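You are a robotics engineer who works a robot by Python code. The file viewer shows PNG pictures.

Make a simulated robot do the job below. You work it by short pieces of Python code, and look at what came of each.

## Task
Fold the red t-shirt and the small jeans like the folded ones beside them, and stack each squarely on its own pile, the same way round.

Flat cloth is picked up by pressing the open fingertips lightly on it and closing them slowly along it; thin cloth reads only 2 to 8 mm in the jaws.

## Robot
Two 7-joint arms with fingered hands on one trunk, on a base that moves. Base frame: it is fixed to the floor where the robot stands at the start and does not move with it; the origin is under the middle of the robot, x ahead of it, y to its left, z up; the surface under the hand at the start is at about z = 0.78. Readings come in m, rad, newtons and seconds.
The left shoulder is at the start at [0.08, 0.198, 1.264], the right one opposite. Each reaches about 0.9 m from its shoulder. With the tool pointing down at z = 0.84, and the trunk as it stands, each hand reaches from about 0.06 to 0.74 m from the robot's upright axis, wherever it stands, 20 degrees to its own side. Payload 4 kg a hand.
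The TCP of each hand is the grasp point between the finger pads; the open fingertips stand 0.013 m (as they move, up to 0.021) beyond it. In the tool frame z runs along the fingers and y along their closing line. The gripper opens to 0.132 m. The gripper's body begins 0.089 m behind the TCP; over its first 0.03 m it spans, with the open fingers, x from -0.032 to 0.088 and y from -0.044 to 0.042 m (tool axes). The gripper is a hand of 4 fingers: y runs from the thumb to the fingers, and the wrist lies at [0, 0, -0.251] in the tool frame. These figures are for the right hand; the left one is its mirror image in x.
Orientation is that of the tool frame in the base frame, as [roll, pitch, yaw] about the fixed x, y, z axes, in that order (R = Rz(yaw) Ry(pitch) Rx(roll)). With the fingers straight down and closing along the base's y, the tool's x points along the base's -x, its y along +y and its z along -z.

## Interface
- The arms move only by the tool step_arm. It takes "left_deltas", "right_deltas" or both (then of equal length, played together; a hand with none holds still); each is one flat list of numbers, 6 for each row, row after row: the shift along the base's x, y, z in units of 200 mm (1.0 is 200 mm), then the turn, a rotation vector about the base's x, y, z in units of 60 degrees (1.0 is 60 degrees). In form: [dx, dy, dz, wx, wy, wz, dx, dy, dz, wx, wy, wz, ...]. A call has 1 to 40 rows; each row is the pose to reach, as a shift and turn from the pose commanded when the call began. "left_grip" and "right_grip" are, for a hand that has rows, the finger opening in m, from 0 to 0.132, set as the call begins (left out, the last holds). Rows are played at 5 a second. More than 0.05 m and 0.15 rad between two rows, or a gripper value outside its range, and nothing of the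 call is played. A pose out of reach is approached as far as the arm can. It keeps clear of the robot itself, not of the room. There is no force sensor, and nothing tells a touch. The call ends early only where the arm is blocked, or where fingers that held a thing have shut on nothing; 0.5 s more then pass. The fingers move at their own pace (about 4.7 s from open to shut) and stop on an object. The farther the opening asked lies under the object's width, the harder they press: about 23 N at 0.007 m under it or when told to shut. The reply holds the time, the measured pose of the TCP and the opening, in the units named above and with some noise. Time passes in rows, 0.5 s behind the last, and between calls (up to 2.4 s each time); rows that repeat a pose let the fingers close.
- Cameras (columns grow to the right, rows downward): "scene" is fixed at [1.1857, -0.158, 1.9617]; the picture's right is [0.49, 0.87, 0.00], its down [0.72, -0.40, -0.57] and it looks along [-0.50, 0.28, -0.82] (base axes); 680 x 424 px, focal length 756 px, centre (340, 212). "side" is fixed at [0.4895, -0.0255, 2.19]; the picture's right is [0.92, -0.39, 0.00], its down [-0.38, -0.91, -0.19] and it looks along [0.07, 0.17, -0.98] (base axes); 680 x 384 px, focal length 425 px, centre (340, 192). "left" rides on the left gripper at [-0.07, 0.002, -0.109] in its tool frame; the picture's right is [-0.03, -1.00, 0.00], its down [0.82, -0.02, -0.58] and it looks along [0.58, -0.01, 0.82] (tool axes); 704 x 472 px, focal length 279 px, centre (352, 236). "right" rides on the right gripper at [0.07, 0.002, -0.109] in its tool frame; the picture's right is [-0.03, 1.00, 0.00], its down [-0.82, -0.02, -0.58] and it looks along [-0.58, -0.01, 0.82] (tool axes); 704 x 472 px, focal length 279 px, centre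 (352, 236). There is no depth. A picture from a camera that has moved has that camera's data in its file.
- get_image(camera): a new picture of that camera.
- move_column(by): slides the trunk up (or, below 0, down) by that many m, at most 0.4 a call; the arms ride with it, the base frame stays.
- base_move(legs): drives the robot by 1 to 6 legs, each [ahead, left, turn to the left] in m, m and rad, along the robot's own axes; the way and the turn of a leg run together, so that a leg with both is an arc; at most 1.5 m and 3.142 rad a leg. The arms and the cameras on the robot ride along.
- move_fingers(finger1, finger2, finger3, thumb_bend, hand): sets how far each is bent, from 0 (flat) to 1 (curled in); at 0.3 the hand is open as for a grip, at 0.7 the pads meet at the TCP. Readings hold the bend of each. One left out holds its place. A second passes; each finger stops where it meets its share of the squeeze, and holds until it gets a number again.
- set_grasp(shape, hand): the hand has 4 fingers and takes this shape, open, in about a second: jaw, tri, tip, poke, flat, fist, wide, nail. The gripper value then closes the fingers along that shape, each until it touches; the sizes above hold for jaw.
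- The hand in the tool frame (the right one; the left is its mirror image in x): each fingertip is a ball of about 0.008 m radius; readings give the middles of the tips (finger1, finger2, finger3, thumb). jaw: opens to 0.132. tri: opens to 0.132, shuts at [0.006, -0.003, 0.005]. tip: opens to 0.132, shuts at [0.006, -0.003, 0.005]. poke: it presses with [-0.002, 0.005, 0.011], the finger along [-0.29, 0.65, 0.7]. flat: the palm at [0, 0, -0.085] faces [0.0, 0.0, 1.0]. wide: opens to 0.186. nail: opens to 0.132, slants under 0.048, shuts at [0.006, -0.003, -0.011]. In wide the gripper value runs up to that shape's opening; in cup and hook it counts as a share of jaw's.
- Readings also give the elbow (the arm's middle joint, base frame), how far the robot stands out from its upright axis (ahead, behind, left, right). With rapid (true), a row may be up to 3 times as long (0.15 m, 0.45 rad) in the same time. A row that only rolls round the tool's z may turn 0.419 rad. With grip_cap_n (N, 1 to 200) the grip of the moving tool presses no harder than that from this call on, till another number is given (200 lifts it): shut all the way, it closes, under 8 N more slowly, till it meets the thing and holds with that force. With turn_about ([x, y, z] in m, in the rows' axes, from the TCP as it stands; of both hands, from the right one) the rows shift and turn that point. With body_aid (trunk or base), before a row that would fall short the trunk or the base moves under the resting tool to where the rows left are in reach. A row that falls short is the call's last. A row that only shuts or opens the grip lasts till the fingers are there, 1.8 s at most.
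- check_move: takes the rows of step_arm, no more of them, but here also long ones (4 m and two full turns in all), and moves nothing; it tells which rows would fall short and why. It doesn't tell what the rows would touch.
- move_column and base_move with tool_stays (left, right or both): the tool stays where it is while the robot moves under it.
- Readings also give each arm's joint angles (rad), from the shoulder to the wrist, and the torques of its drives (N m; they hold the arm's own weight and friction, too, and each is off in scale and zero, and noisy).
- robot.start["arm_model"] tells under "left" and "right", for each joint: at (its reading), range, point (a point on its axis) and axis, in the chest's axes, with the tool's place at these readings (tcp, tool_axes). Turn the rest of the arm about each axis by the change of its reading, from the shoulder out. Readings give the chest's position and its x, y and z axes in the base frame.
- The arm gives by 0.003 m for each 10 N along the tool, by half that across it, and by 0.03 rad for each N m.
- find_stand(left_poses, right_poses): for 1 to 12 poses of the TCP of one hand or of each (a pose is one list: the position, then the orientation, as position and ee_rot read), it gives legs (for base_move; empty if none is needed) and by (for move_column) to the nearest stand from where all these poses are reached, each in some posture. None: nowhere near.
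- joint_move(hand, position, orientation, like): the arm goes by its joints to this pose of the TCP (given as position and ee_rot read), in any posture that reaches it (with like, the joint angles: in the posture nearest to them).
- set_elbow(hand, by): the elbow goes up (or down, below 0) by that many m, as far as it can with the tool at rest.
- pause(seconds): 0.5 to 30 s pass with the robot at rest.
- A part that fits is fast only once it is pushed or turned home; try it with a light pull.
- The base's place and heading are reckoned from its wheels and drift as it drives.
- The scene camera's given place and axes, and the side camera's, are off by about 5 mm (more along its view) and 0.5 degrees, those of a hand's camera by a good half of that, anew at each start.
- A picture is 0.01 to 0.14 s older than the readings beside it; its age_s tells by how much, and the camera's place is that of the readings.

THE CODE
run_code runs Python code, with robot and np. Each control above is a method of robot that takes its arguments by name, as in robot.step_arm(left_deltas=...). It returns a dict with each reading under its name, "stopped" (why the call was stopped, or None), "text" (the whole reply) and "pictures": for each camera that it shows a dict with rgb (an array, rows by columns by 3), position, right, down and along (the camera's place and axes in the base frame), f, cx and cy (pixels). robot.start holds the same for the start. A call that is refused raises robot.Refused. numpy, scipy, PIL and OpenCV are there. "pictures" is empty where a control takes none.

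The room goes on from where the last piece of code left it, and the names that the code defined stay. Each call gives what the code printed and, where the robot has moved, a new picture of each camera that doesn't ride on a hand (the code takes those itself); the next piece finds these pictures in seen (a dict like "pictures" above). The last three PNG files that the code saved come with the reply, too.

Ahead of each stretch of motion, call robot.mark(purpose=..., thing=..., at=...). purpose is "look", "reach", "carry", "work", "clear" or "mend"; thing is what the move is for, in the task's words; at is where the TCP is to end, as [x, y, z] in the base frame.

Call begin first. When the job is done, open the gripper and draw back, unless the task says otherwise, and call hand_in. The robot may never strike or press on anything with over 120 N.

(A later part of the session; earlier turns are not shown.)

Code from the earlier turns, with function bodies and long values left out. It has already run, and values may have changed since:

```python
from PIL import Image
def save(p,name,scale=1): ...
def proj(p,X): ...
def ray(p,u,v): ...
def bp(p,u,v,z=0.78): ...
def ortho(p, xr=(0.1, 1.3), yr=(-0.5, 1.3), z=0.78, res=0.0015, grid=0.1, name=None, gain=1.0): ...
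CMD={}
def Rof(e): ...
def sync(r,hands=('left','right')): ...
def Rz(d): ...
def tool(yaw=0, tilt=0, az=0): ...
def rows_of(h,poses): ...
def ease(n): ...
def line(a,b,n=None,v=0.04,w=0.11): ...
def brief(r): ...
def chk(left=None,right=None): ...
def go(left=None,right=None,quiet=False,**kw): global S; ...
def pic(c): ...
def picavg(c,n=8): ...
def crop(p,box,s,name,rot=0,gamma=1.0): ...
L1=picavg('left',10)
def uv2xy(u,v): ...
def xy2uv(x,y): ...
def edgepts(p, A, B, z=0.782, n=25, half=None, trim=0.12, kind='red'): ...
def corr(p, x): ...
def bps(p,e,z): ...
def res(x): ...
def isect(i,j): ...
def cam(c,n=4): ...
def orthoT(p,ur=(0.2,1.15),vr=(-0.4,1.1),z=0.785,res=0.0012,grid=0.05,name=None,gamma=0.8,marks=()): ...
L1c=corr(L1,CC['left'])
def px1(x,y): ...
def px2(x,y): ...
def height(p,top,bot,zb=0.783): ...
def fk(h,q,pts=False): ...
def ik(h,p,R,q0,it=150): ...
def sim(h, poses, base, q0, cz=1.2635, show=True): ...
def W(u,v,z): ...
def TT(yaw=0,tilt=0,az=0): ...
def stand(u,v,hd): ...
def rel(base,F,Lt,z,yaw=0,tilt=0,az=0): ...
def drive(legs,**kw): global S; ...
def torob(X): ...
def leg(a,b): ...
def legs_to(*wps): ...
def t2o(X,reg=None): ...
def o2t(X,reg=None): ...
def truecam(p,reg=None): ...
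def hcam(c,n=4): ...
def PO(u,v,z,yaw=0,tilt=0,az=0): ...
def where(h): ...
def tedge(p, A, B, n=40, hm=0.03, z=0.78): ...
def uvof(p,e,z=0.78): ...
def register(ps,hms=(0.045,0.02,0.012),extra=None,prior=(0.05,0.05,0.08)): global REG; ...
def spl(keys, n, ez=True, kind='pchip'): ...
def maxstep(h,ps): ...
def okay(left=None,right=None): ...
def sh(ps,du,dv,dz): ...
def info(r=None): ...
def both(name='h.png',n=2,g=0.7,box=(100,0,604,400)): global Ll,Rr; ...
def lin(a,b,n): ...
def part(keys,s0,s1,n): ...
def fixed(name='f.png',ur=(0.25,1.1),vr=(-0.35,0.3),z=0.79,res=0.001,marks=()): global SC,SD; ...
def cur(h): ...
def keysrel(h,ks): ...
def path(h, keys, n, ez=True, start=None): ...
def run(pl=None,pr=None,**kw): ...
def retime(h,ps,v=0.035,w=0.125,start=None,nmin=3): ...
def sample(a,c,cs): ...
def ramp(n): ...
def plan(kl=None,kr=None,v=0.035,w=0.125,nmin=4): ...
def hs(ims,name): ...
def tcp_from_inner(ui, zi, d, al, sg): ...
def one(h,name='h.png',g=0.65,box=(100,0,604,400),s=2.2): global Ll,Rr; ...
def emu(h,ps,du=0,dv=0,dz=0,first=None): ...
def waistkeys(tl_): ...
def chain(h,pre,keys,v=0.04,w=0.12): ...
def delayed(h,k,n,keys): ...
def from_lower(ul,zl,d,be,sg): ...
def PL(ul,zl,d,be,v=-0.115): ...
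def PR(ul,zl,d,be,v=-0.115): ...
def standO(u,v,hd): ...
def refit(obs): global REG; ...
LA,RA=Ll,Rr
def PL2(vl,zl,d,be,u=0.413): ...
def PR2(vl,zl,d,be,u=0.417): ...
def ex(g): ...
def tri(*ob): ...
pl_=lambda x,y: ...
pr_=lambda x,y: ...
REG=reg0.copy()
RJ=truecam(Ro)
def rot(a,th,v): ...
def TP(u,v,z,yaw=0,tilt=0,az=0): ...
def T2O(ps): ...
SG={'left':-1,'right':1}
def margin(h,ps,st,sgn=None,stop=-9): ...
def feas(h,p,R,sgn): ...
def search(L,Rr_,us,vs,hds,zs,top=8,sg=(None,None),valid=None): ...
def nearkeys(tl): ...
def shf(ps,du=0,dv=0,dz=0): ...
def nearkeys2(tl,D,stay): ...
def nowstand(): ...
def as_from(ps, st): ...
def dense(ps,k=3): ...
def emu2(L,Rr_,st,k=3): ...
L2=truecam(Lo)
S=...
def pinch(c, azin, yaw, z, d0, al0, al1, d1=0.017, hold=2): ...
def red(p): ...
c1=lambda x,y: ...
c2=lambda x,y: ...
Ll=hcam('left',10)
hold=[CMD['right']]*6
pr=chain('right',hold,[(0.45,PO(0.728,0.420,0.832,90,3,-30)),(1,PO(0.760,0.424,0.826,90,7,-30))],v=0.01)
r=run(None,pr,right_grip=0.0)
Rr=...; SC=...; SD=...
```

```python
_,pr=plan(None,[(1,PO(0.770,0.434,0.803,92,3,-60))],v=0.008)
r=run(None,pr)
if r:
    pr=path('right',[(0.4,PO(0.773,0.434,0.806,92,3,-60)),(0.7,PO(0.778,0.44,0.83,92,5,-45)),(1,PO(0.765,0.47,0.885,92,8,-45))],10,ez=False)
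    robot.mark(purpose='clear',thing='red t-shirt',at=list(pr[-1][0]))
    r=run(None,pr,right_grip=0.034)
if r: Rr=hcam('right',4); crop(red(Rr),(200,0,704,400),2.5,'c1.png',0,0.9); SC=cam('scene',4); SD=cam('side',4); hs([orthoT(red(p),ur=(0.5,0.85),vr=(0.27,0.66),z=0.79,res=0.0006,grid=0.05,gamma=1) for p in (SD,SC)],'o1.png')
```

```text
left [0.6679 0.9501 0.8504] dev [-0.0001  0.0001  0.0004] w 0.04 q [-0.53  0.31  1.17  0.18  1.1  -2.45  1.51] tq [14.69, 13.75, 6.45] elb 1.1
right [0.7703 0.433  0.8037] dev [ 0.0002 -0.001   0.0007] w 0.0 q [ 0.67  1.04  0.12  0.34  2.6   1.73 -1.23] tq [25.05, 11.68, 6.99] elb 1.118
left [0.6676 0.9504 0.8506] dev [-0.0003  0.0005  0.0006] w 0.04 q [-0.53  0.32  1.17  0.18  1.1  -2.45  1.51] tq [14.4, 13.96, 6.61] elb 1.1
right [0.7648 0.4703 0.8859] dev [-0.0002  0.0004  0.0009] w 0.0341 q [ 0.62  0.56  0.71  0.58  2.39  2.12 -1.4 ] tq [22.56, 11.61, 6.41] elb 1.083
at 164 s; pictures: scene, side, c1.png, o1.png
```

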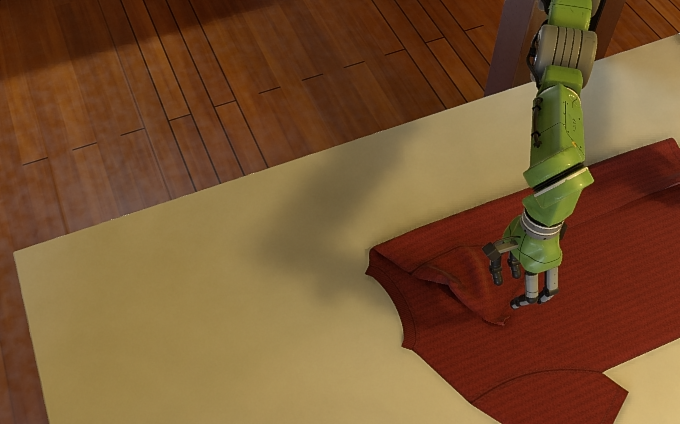

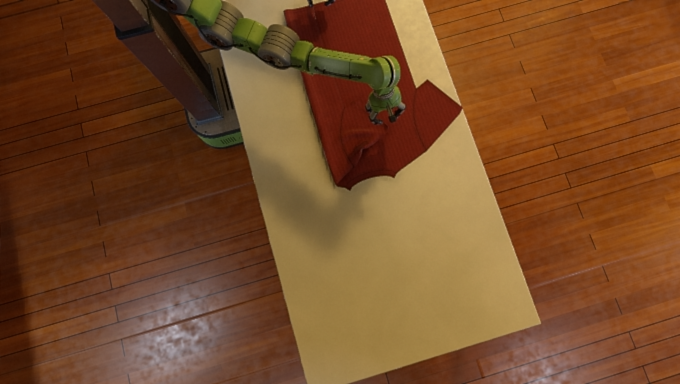

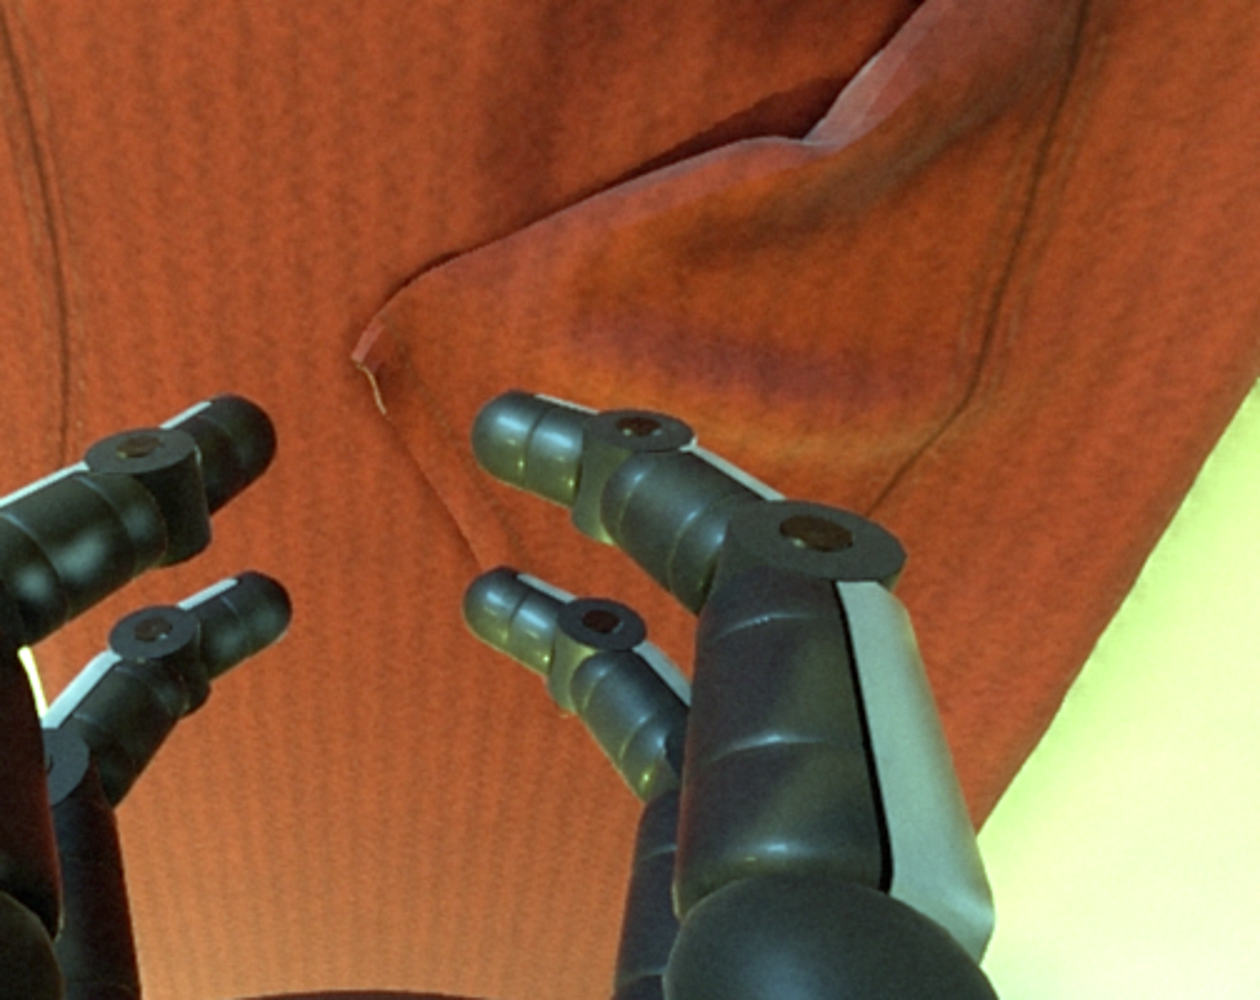

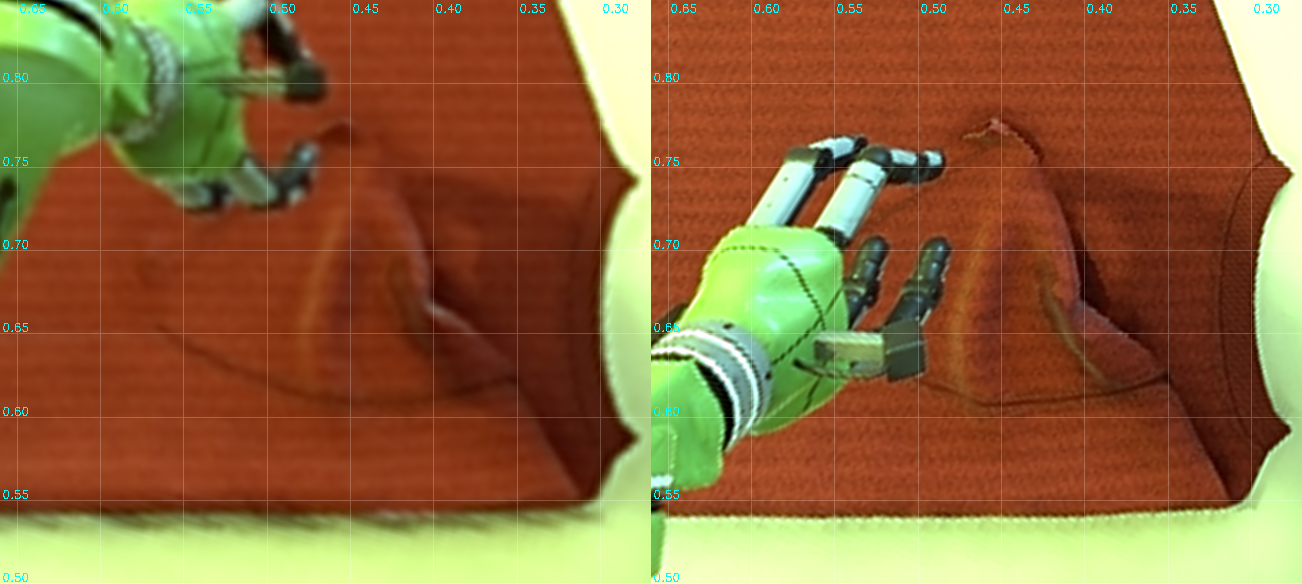

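```python
def farkeys(tl,D):
    Lk=[TP(1.015,0.44,0.795,90,3,180),TP(0.95,0.44,0.88,90,2,180),TP(0.813+D/2,0.44,0.935,90,5,0)]+shf([TP(0.628,0.44,0.815,90,tl,0),TP(0.59,0.44,0.84,90,tl-8,0)],D)
    Rk=[TP(0.898,0.948,0.795,-90,3,180),TP(0.813+D/2,0.948,0.835,-90,8,0)]+shf([TP(0.742,0.948,0.808,-90,tl,0),TP(0.71,0.948,0.83,-90,tl-4,0)],D)
    return Lk,Rk
for tl,D in [(22,0.12),(26,0.12)]:
    print(tl,D); search(*farkeys(tl,D),np.arange(1.134+D,1.45,0.02),np.arange(0.3,1.15,0.025),(180,),(1.2,1.245,1.29),top=6)
st=(1.254,1.0,180,1.245); L,Rk=farkeys(24,0.12)
print(margin('left',L,st).round(2),margin('right',Rk,st).round(2),emu2(L,Rk,st))
for h,ps in(('left',L),('right',Rk)):
    for p,R in ps: print(h,feas(h,Rz(-180).apply(p-[st[0],st[1],st[3]]),(Rz(-180)*R).as_matrix(),SG[h]))
```

```text
22 0.12
0.027 [  1.254   0.325 180.      1.245]
-0.001 [  1.254   0.3   180.      1.2  ]
-0.002 [  1.254   0.975 180.      1.2  ]
-0.017 [  1.274   0.325 180.      1.2  ]
-0.018 [  1.274   0.95  180.      1.2  ]
-0.034 [  1.294   0.925 180.      1.2  ]
26 0.12
-0.085 [  1.254   0.35  180.      1.245]
-0.092 [  1.254   0.325 180.      1.2  ]
-0.101 [  1.254   0.95  180.      1.2  ]
-0.104 [  1.274   0.35  180.      1.2  ]
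-0.112 [  1.274   0.925 180.      1.2  ]
-0.128 [  1.254   0.925 180.      1.245]
[ 0.25  0.22  0.18 -1.02 -1.02] [0.11 0.2  0.24 0.23] ["left hand would fall short: row 5, 6, 7, 8, 9, 10, 11, 12, 13, 14, 15, 16, 17, 18, 19, 20, 21, 22 (row 5: the arm would meet the robot's body; short by 0.011 m and 0.0 ra"]
left (np.float64(0.2687273502485646), array([ 1.18257399, -0.21194729,  0.86457498,  1.28131726,  1.01675629, -2.47287185]))
left (np.float64(0.22606236251344125), array([ 1.03086154, -0.2382525 ,  1.39393764,  0.80303046,  1.04074539, -2.52909863]))
left (np.float64(0.17648256688269282), array([ 0.84092634,  0.13012445,  1.40475845,  0.39906206,  1.03439362, -2.64788205]))
left (np.float64(-1.0277668413242422), None)
left (np.float64(-1.0217440014690027), None)
right (np.float64(0.13076192588122593), array([-0.75723718, -0.35206221,  0.96008139,  1.32592578,  2.16500866,  2.4370894 ]))
right (np.float64(0.21302301161540094), array([-0.63808659, -0.28697699,  1.37406151,  0.74777786,  2.21301467,  2.54079394]))
right (np.float64(0.23668218959898019), array([-0.54239382,  0.05739095,  1.24308282,  0.28668219,  2.35725326,  2.53330885]))
right (np.float64(0.22912242929856624), array([-0.52615339,  0.12888318,  1.19859246,  0.33399225,  2.28519866,  2.57268224]))
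at 164 s; pictures: scene, side
```

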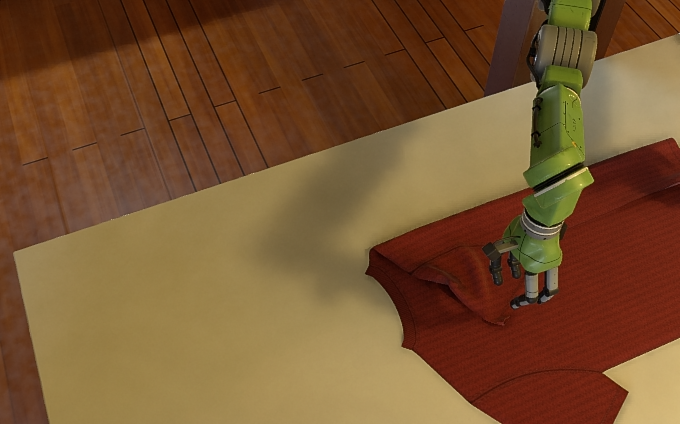

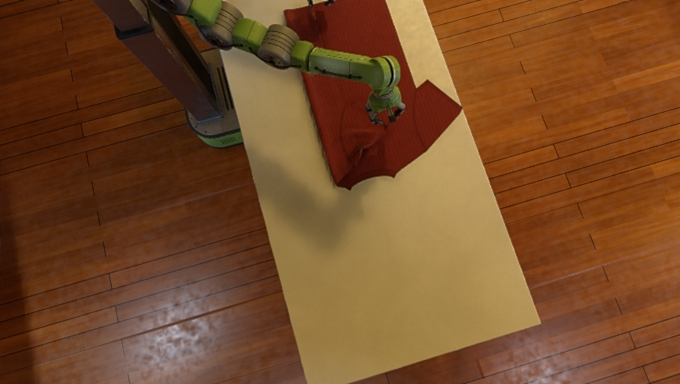

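```python
def farkeys(tl,D,tr=26):
    Lk=[TP(1.015,0.44,0.795,90,3,180),TP(0.95,0.44,0.88,90,2,180),TP(0.813+D/2,0.44,0.935,90,0,0)]+shf([TP(0.626,0.44,0.815,90,tl,0),TP(0.60,0.44,0.83,90,tl-5,0)],D)
    Rk=[TP(0.898,0.948,0.795,-90,3,180),TP(0.813+D/2,0.948,0.835,-90,8,0)]+shf([TP(0.742,0.948,0.808,-90,tr,0),TP(0.71,0.948,0.83,-90,tr-4,0)],D)
    return Lk,Rk
for tl,D in [(10,0.12),(15,0.12)]:
    print(tl,D); search(*farkeys(tl,D),np.arange(1.134+D,1.45,0.02),np.arange(0.8,1.15,0.0125),(180,),(1.2,1.22,1.245,1.29),top=4)
# cross fold, hem toward the collar; base rides D along -v
def crosskeys(D,tl=22):
    z=0.79+0.8*np.sqrt(0.32**2-(D/2)**2)
    f=lambda u,y:[TP(u,0.962,0.795,y,4,-90),TP(u,0.635+D/2,z,y,2,90)]+shf([TP(u,0.325,0.815,y,tl,90),TP(u,0.295,0.84,y,tl-6,90)],0,D)
    return f(0.568,180),f(0.778,180)
for D in (0.44,0.5):
    print('cross',D); search(*crosskeys(D),np.arange(1.16,1.32,0.02),np.arange(0.5,1.2,0.03),(120,135,150),(1.26,1.30,1.34,1.38),top=6)
for be in (30,40):
    f=lambda u,y:[TP(u,0.635,0.80,y,be,-90),TP(u,0.66,0.84,y,be,-90)]
    print('pick',be); search(f(0.575,180),f(0.771,180),np.arange(1.16,1.32,0.02),np.arange(0.2,1.0,0.03),(120,135,150),(1.26,1.30,1.34,1.38,1.42),top=6)
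```

```text
10 0.12
0.149 [  1.254   1.012 180.      1.245]
0.149 [  1.254   1.025 180.      1.22 ]
0.146 [  1.274   1.    180.      1.22 ]
0.145 [  1.254   1.012 180.      1.22 ]
15 0.12
0.106 [  1.254   1.    180.      1.22 ]
0.093 [  1.254   1.012 180.      1.2  ]
0.093 [  1.274   0.975 180.      1.22 ]
0.086 [  1.274   0.987 180.      1.2  ]
cross 0.44
0.282 [  1.16   0.71 135.     1.34]
0.263 [  1.2    0.71 135.     1.3 ]
0.255 [  1.16   0.74 135.     1.34]
0.252 [  1.22   0.71 135.     1.26]
0.237 [  1.16   0.8  150.     1.34]
0.231 [  1.18   0.71 135.     1.34]
cross 0.5
0.342 [  1.18   0.74 135.     1.34]
0.335 [  1.18   0.83 150.     1.34]
0.334 [  1.16   0.71 135.     1.34]
0.327 [  1.2    0.74 135.     1.3 ]
0.319 [  1.16   0.86 150.     1.34]
0.303 [  1.18   0.71 135.     1.3 ]
pick 30
0.138 [  1.16   0.5  150.     1.26]
0.135 [  1.16   0.44 135.     1.26]
0.115 [  1.16   0.47 135.     1.26]
0.112 [  1.16   0.41 135.     1.26]
0.101 [  1.18   0.44 135.     1.26]
0.092 [  1.18   0.5  150.     1.26]
pick 40
0.155 [  1.16   0.77 150.     1.42]
0.137 [  1.16   0.74 150.     1.42]
0.126 [  1.16   0.83 150.     1.38]
0.126 [  1.16   0.86 150.     1.38]
0.117 [  1.16   0.8  150.     1.38]
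0.117 [  1.18   0.83 150.     1.38]
at 164 s; pictures: none, as the robot has not moved
```

```python
hs([orthoT(p,ur=(-0.8,2.8),vr=(0.8,3.8),z=0,res=0.005,grid=0.5,gamma=0.6) for p in (RJ,RA)],'o1.png')
hs([orthoT(p,ur=(-0.8,3.4),vr=(-0.2,3.4),z=0,res=0.006,grid=0.5,gamma=0.6) for p in (L1c,L2)],'o2.png')
crop(L1,(200,220,420,400),5,'c1.png',180,0.7)
```

```text
at 164 s; pictures: o1.png, o2.png, c1.png
```

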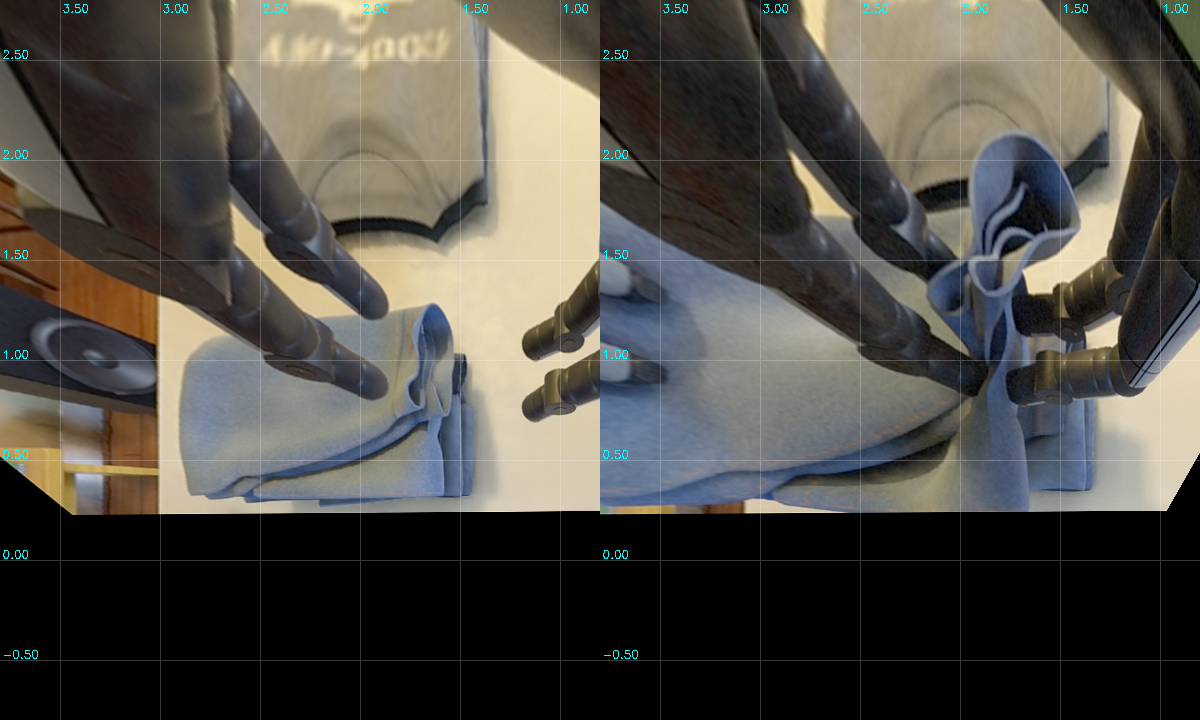

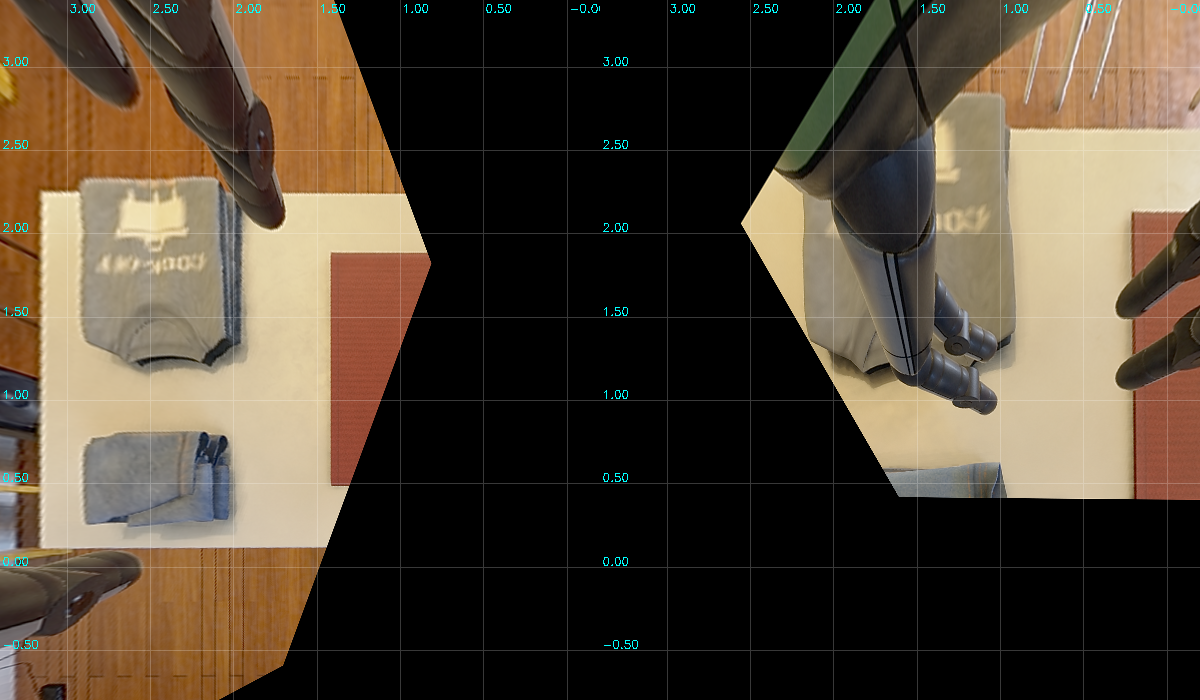

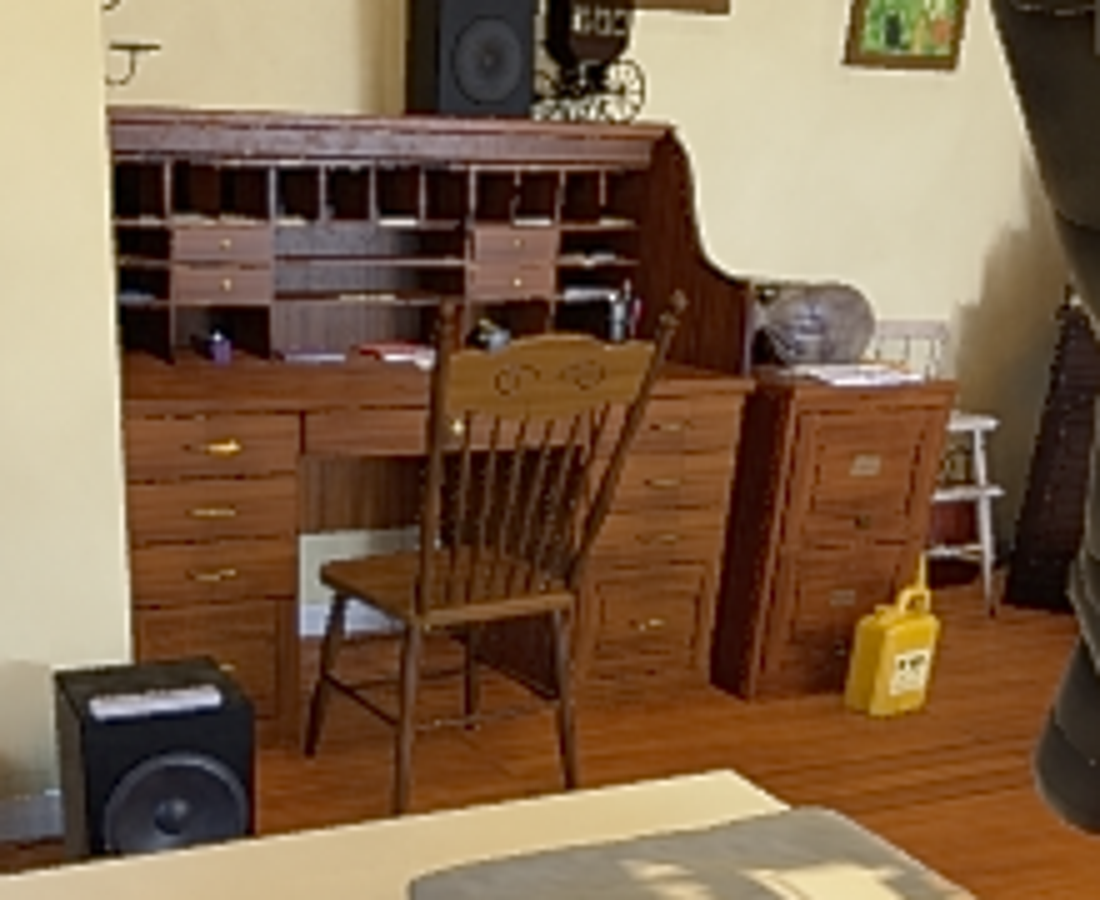

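```python
import inspect
names=['sync','t2o','o2t','xy2uv','uv2xy','PO','where','cur','nowstand','plan','path','chain','delayed','lin','line','pinch','from_lower','tcp_from_inner','run','okay','drive','legs_to','standO','cam','hcam','truecam','both','one','fixed','orthoT','hs','crop','red','tri','register','refit','TP','T2O','shf','margin','search','emu2','feas','farkeys','crosskeys','W']
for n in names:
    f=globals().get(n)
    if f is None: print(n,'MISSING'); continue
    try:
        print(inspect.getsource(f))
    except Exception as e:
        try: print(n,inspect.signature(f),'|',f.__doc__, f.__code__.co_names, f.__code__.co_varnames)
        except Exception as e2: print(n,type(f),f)
print(REG, nowstand())
print(S['text'])
```

```text
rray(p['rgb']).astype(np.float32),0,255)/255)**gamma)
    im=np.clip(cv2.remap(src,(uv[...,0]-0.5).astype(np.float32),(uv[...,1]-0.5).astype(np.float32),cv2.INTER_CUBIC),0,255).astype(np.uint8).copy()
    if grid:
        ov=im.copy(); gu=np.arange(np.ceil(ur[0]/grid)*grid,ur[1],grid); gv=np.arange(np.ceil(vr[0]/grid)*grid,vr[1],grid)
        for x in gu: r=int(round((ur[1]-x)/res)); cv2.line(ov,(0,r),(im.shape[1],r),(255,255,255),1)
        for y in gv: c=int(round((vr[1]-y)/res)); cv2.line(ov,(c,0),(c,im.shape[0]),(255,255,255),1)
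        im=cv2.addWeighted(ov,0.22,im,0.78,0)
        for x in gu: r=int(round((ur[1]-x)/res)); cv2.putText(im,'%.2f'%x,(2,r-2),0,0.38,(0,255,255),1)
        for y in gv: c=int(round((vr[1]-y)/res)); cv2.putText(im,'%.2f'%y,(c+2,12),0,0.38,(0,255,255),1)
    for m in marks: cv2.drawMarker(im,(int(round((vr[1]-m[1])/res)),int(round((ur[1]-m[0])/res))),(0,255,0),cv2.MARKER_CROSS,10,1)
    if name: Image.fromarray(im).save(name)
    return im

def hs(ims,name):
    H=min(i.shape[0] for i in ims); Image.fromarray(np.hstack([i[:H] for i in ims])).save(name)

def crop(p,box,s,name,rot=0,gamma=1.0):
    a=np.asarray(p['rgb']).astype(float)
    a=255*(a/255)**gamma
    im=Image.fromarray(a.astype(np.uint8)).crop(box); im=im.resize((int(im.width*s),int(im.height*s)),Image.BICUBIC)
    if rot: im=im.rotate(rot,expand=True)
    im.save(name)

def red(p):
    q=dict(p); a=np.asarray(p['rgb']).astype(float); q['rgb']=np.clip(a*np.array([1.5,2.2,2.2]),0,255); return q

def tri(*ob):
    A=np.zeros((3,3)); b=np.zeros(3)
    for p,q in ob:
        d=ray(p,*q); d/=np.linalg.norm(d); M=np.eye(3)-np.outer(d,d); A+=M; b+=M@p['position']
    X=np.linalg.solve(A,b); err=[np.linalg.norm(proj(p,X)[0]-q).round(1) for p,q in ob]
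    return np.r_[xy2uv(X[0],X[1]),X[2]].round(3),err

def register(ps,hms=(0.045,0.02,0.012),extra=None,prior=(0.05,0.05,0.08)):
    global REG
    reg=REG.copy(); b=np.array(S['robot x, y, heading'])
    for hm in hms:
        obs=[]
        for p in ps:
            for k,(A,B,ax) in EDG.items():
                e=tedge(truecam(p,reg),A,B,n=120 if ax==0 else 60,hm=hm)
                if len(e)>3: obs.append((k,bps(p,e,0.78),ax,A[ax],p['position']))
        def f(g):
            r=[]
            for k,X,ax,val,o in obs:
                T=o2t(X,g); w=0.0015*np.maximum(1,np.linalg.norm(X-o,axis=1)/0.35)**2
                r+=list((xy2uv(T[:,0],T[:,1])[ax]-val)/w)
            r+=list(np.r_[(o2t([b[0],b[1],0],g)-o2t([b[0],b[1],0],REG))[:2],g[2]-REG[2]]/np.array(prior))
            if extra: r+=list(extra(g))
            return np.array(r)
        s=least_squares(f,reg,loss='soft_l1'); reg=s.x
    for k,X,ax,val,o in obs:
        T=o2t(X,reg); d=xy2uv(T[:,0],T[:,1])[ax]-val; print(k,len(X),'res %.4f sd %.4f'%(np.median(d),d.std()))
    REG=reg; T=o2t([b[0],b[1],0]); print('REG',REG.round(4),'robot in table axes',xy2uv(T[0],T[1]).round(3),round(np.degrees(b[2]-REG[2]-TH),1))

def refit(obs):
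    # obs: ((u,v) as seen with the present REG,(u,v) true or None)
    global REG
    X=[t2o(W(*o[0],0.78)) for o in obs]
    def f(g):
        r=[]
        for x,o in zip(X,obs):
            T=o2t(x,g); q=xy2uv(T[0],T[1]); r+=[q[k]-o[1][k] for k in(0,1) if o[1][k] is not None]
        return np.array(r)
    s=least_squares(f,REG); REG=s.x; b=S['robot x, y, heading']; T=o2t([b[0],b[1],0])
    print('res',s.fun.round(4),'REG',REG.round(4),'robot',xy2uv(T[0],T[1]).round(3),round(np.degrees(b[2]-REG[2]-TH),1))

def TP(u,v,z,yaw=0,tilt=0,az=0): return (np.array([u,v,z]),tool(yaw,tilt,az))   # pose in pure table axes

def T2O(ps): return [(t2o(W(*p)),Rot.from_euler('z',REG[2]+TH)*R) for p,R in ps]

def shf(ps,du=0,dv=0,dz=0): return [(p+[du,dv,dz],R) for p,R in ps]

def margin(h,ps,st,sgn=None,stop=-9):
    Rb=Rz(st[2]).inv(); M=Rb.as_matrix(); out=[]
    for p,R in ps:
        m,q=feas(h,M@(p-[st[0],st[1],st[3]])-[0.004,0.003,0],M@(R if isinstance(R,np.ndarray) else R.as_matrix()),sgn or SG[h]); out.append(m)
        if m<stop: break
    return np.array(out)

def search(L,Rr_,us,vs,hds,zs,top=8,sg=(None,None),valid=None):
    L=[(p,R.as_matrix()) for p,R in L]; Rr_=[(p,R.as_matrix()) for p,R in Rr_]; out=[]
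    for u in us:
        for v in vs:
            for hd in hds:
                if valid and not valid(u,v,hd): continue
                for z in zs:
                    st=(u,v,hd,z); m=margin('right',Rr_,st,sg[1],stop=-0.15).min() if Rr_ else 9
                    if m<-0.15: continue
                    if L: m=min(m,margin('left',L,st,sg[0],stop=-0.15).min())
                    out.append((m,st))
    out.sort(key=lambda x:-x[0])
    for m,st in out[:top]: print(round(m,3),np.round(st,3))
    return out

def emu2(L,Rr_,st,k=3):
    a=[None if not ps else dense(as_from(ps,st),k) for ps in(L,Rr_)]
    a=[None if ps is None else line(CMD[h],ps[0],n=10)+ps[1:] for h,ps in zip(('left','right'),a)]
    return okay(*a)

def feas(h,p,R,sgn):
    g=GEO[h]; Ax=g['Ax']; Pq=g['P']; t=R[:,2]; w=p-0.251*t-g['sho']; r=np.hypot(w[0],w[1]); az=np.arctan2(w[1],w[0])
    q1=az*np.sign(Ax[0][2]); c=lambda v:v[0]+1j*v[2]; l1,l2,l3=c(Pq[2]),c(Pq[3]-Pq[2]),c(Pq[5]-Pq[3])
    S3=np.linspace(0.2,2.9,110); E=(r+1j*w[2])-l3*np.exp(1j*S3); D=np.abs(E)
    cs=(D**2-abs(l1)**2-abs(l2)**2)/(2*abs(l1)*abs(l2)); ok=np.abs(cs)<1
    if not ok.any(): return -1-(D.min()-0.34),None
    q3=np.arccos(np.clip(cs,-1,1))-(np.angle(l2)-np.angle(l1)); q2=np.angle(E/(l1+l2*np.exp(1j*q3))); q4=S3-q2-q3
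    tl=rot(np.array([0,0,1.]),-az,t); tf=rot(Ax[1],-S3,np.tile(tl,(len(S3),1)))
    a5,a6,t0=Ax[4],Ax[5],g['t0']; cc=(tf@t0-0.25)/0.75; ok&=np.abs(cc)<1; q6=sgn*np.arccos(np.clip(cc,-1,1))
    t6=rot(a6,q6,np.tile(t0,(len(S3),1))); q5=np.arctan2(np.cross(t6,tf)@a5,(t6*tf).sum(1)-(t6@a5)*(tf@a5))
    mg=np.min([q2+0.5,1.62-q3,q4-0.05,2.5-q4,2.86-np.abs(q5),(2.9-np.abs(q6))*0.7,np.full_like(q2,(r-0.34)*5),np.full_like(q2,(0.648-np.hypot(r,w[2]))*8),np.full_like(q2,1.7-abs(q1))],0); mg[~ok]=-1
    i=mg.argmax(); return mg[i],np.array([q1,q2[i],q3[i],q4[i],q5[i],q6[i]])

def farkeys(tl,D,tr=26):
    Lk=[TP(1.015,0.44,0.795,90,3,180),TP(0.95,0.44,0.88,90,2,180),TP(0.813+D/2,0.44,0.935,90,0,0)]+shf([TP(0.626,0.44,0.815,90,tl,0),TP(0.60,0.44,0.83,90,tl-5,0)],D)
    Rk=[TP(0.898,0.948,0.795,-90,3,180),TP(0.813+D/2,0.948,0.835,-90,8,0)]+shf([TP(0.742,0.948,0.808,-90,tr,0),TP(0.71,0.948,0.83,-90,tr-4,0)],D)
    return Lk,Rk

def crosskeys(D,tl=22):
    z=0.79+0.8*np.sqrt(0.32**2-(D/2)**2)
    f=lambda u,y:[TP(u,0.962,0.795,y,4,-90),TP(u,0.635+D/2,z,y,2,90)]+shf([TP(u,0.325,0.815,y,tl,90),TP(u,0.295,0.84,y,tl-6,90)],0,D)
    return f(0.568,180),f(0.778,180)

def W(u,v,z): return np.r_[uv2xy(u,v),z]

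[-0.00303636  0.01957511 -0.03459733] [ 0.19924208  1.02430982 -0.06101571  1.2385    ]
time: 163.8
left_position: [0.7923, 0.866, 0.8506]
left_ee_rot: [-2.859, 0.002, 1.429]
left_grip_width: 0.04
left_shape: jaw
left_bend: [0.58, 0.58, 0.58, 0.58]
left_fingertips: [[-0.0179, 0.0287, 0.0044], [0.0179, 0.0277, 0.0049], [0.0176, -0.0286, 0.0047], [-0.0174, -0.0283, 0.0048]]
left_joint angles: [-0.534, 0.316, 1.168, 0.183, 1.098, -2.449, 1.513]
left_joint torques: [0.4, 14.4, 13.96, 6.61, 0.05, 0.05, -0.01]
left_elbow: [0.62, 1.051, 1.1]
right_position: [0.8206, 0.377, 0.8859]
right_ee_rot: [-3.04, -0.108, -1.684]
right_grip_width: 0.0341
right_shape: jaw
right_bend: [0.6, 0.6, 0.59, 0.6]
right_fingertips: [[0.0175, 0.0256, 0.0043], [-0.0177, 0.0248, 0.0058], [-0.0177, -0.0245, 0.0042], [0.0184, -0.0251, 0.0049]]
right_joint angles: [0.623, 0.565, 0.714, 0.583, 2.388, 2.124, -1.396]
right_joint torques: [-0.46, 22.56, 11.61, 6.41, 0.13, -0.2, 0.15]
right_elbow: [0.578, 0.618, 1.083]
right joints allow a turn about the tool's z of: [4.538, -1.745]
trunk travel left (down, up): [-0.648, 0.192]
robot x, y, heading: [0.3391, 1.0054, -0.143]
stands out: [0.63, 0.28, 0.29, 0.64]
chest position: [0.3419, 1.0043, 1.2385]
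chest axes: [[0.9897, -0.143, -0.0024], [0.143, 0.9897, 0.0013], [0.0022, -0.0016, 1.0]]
at 164 s; pictures: none, as the robot has not moved
```

```python
fixed('f.png',(0.25,1.1),(0.1,1.15),0.785,0.0015)
both()
Image.fromarray(np.asarray(robot.get_image(camera='scene')['pictures']['scene']['rgb'])).resize((1360,848)).save('sc.png')
```

```text
at 164 s; pictures: f.png, h.png, sc.png
```

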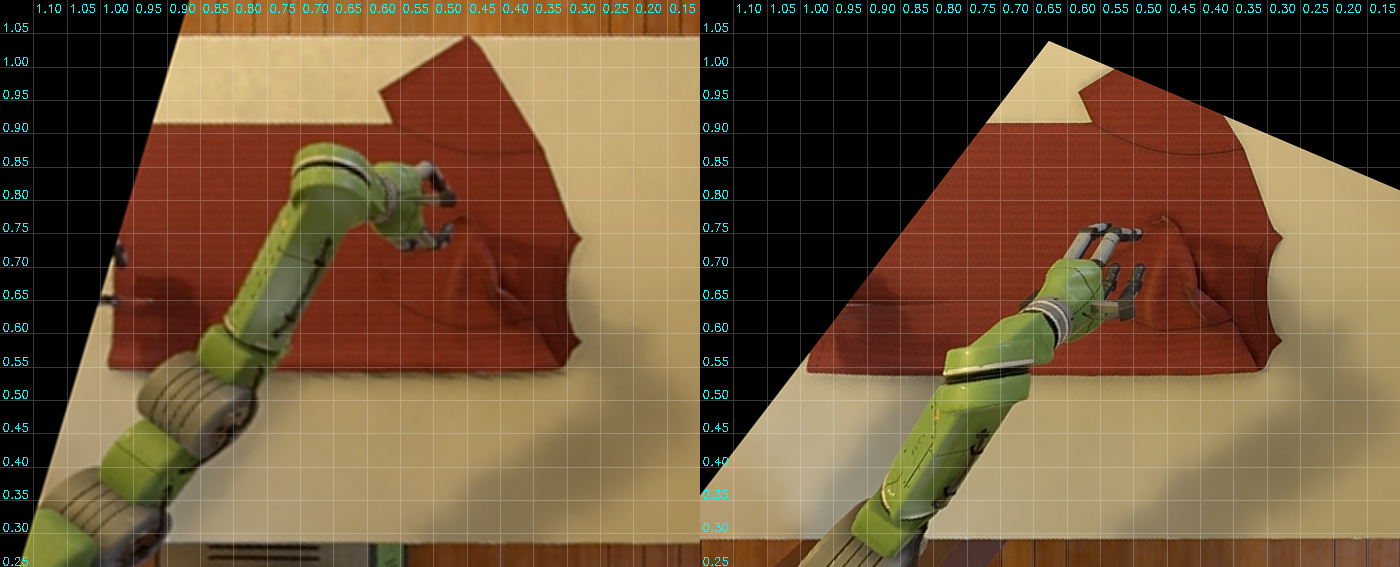

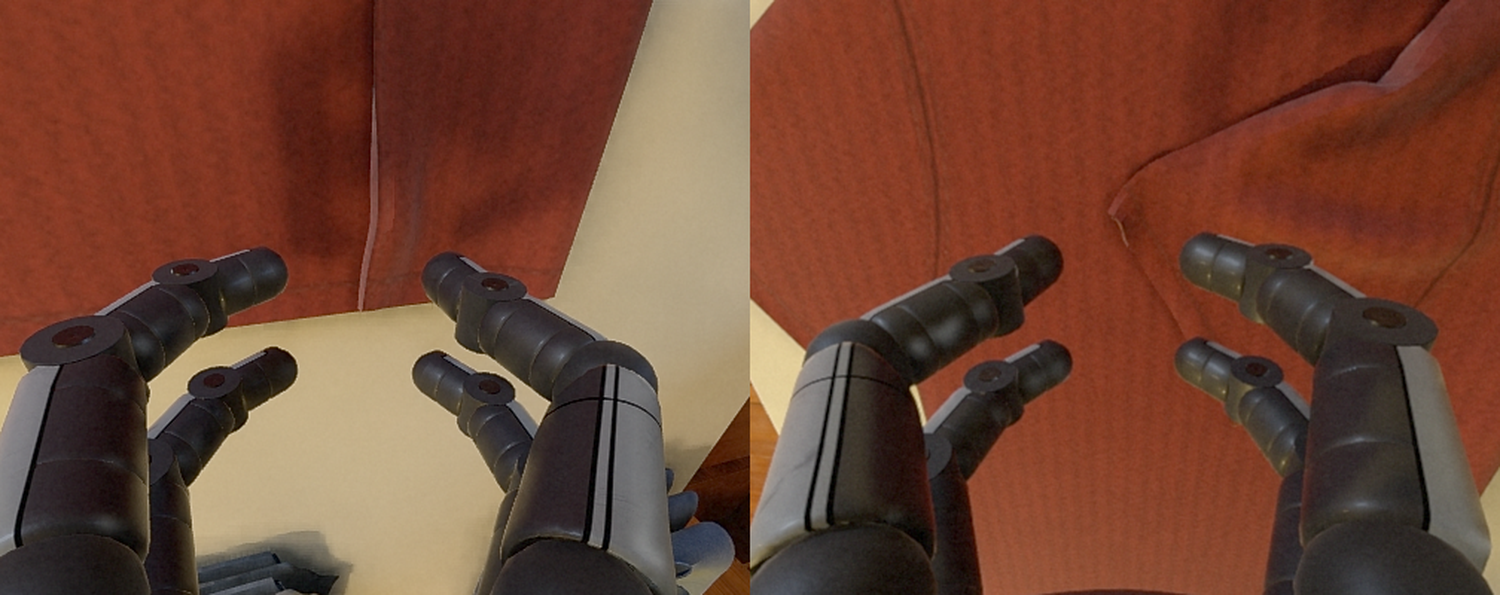

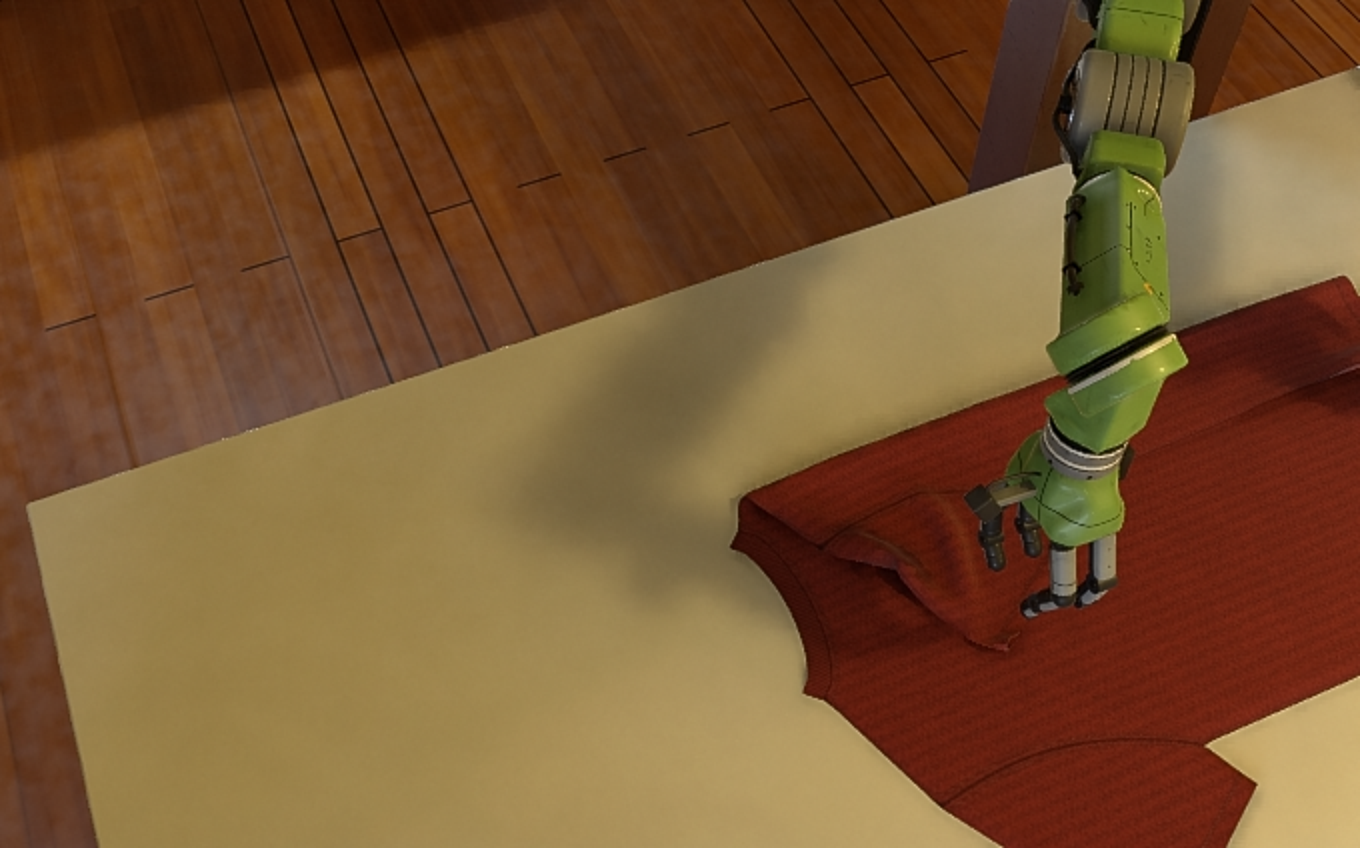

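```python
print(SG)
st=(1.26,1.0,180,1.24)
for z in (0.94,0.96,0.98):
    for tl in (0,10,20):
        print(z,tl,margin('left',[TP(0.98,0.46,z,90,tl,-120)],st).round(2),margin('right',[TP(0.86,0.97,z,-90,tl,180)],st).round(2))
Lk,Rk=farkeys(13,0.12)
print(margin('left',Lk,st).round(2),margin('right',Rk,st).round(2))
```

```text
{'left': -1, 'right': 1}
0.94 0 [-0.07] [-0.07]
0.94 10 [0.03] [0.02]
0.94 20 [-0.15] [-0.07]
0.96 0 [-0.15] [-0.17]
0.96 10 [0.02] [-0.]
0.96 20 [-0.15] [-0.07]
0.98 0 [-0.26] [-0.28]
0.98 10 [-0.06] [-0.13]
0.98 20 [-0.15] [-0.07]
[0.26 0.22 0.19 0.1  0.12] [0.13 0.21 0.2  0.21]
at 164 s; pictures: none, as the robot has not moved
```

```python
for z in (0.95,0.96):
    for tl in (10,15,20):
        print(z,tl,margin('left',[TP(0.94,0.41,z,90,tl,-120)],st).round(2),margin('right',[TP(0.80,0.96,z,-90,tl,180)],st).round(2))
st0=(1.26,1.0,180,nowstand()[3])
Lp=as_from([TP(0.94,0.41,0.96,90,15,-120)],st0)[0]; Rp=as_from([TP(0.80,0.96,0.96,-90,15,180)],st0)[0]
def uvz(p): X=o2t(p); return np.r_[xy2uv(X[0],X[1]),X[2]].round(3)
print(uvz(Lp[0]),uvz(Rp[0]))
kl=[(0.25,PO(0.69,1.08,0.94,-90,5,0)),(0.62,PO(0.665,1.36,0.96,-90,13,35)),(1,Lp)]
kr=[(0.4,PO(0.73,0.68,0.945,91,11,-25)),(1,Rp)]
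pl,pr=plan(kl,kr,v=0.045,w=0.13)
print(len(pl),maxstep('left',pl),maxstep('right',pr),okay(pl,pr))
for a,b in zip(pl,pr): print(uvz(a[0]),uvz(b[0]))
```

```text
0.95 10 [0.19] [0.14]
0.95 15 [0.24] [0.18]
0.95 20 [0.16] [0.18]
0.96 10 [0.15] [0.1]
0.96 15 [0.21] [0.17]
0.96 20 [0.16] [0.18]
[0.52  1.614 0.96 ] [0.659 1.064 0.96 ]
20 (np.float64(0.04341381269920615), 0.08532276051845868) (np.float64(0.033698488874468135), 0.012811099380618566) ok
[0.671 0.958 0.859] [0.763 0.482 0.89 ]
[0.676 0.975 0.877] [0.759 0.507 0.9  ]
[0.682 0.998 0.898] [0.754 0.538 0.912]
[0.687 1.025 0.918] [0.749 0.569 0.922]
[0.69  1.058 0.934] [0.743 0.601 0.932]
[0.689 1.098 0.943] [0.738 0.634 0.939]
[0.687 1.14  0.948] [0.732 0.667 0.944]
[0.684 1.183 0.952] [0.727 0.7   0.947]
[0.68  1.225 0.955] [0.721 0.733 0.949]
[0.676 1.268 0.958] [0.715 0.766 0.951]
[0.672 1.31  0.959] [0.709 0.799 0.953]
[0.666 1.353 0.96 ] [0.703 0.832 0.955]
[0.657 1.396 0.96 ] [0.697 0.865 0.956]
[0.643 1.436 0.96 ] [0.691 0.898 0.957]
[0.623 1.475 0.96 ] [0.684 0.931 0.958]
[0.6   1.512 0.96 ] [0.678 0.965 0.959]
[0.575 1.547 0.96 ] [0.672 0.998 0.96 ]
[0.548 1.581 0.96 ] [0.666 1.031 0.96 ]
[0.529 1.603 0.96 ] [0.661 1.053 0.96 ]
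[0.52  1.614 0.96 ] [0.659 1.064 0.96 ]
at 164 s; pictures: scene, side
```

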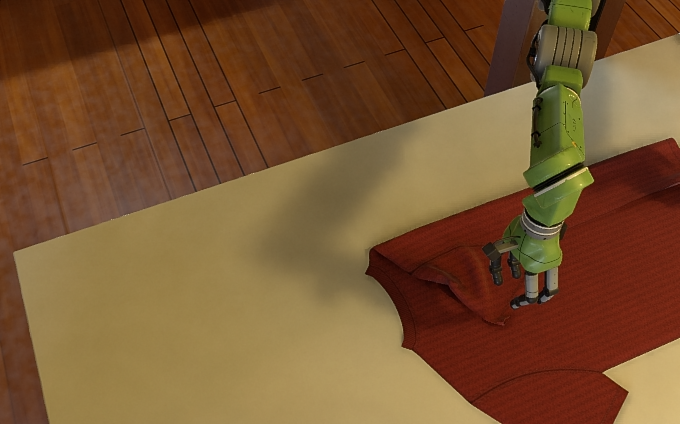

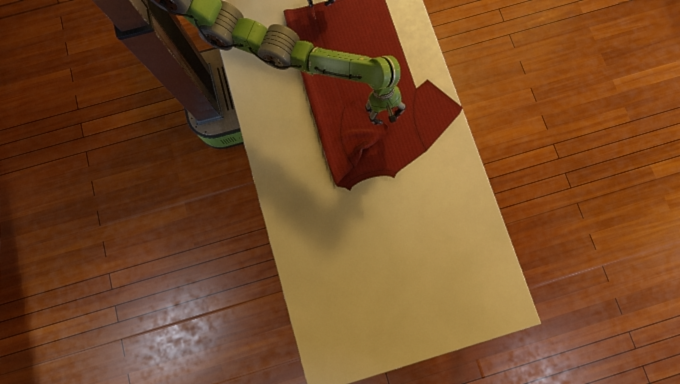

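```python
robot.mark(purpose='clear',thing='red t-shirt',at=[float(x) for x in Lp[0]])
r=run(pl,pr)
both()
```

```text
left [0.5202 1.6134 0.9608] dev [ 0.0003 -0.0006  0.0008] w 0.04 q [ 1.02 -0.24  1.41  1.06  1.04 -2.58  0.04] tq [9.19, 13.23, 5.8] elb 1.047
right [0.6589 1.0638 0.9605] dev [-0.0004  0.0001  0.0005] w 0.0341 q [-0.65 -0.25  1.42  1.05  1.83  2.68 -0.58] tq [12.68, 10.8, 5.51] elb 1.048
at 169 s; pictures: scene, side, h.png
```

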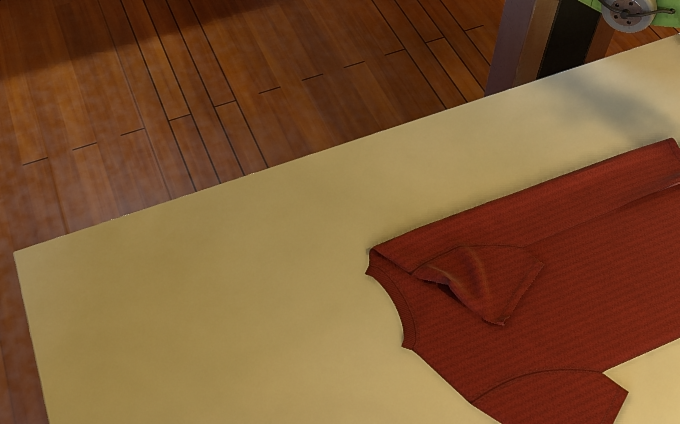

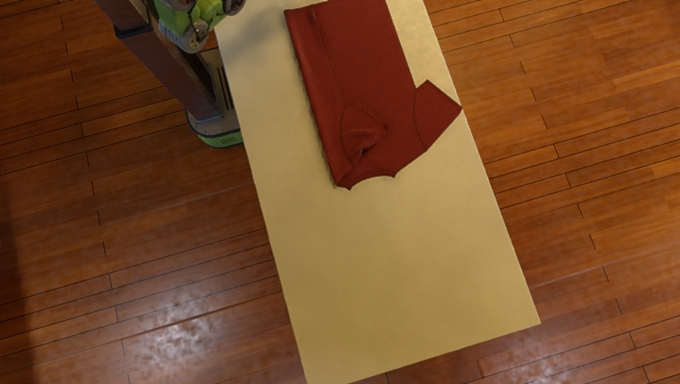

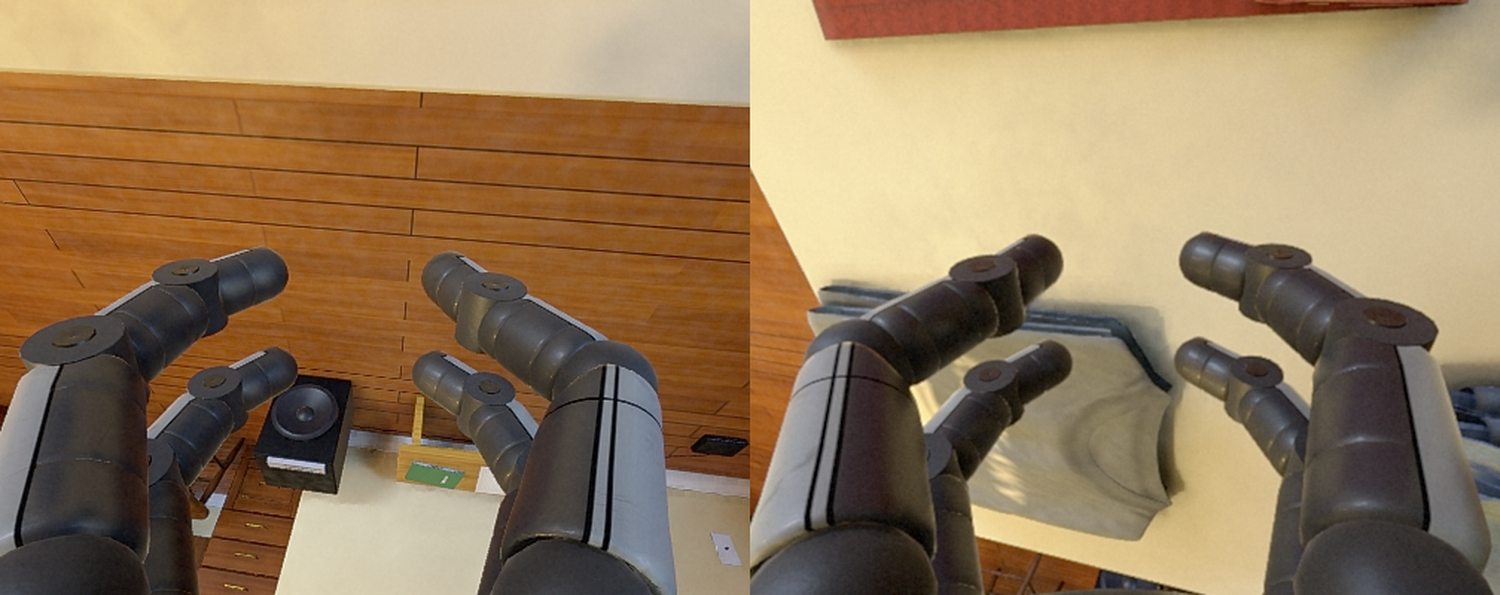

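```python
a=orthoT(Ll,ur=(-0.8,2.2),vr=(1.4,3.8),z=0.0,res=0.004,grid=0.2,gamma=0.7,name='o.png')
crop(Ll,(0,0,704,472),2,'l.png',0,0.7)
fixed('f.png',(0.45,1.1),(0.2,1.05),0.785,0.0012)
```

```text
at 169 s; pictures: o.png, l.png, f.png
```

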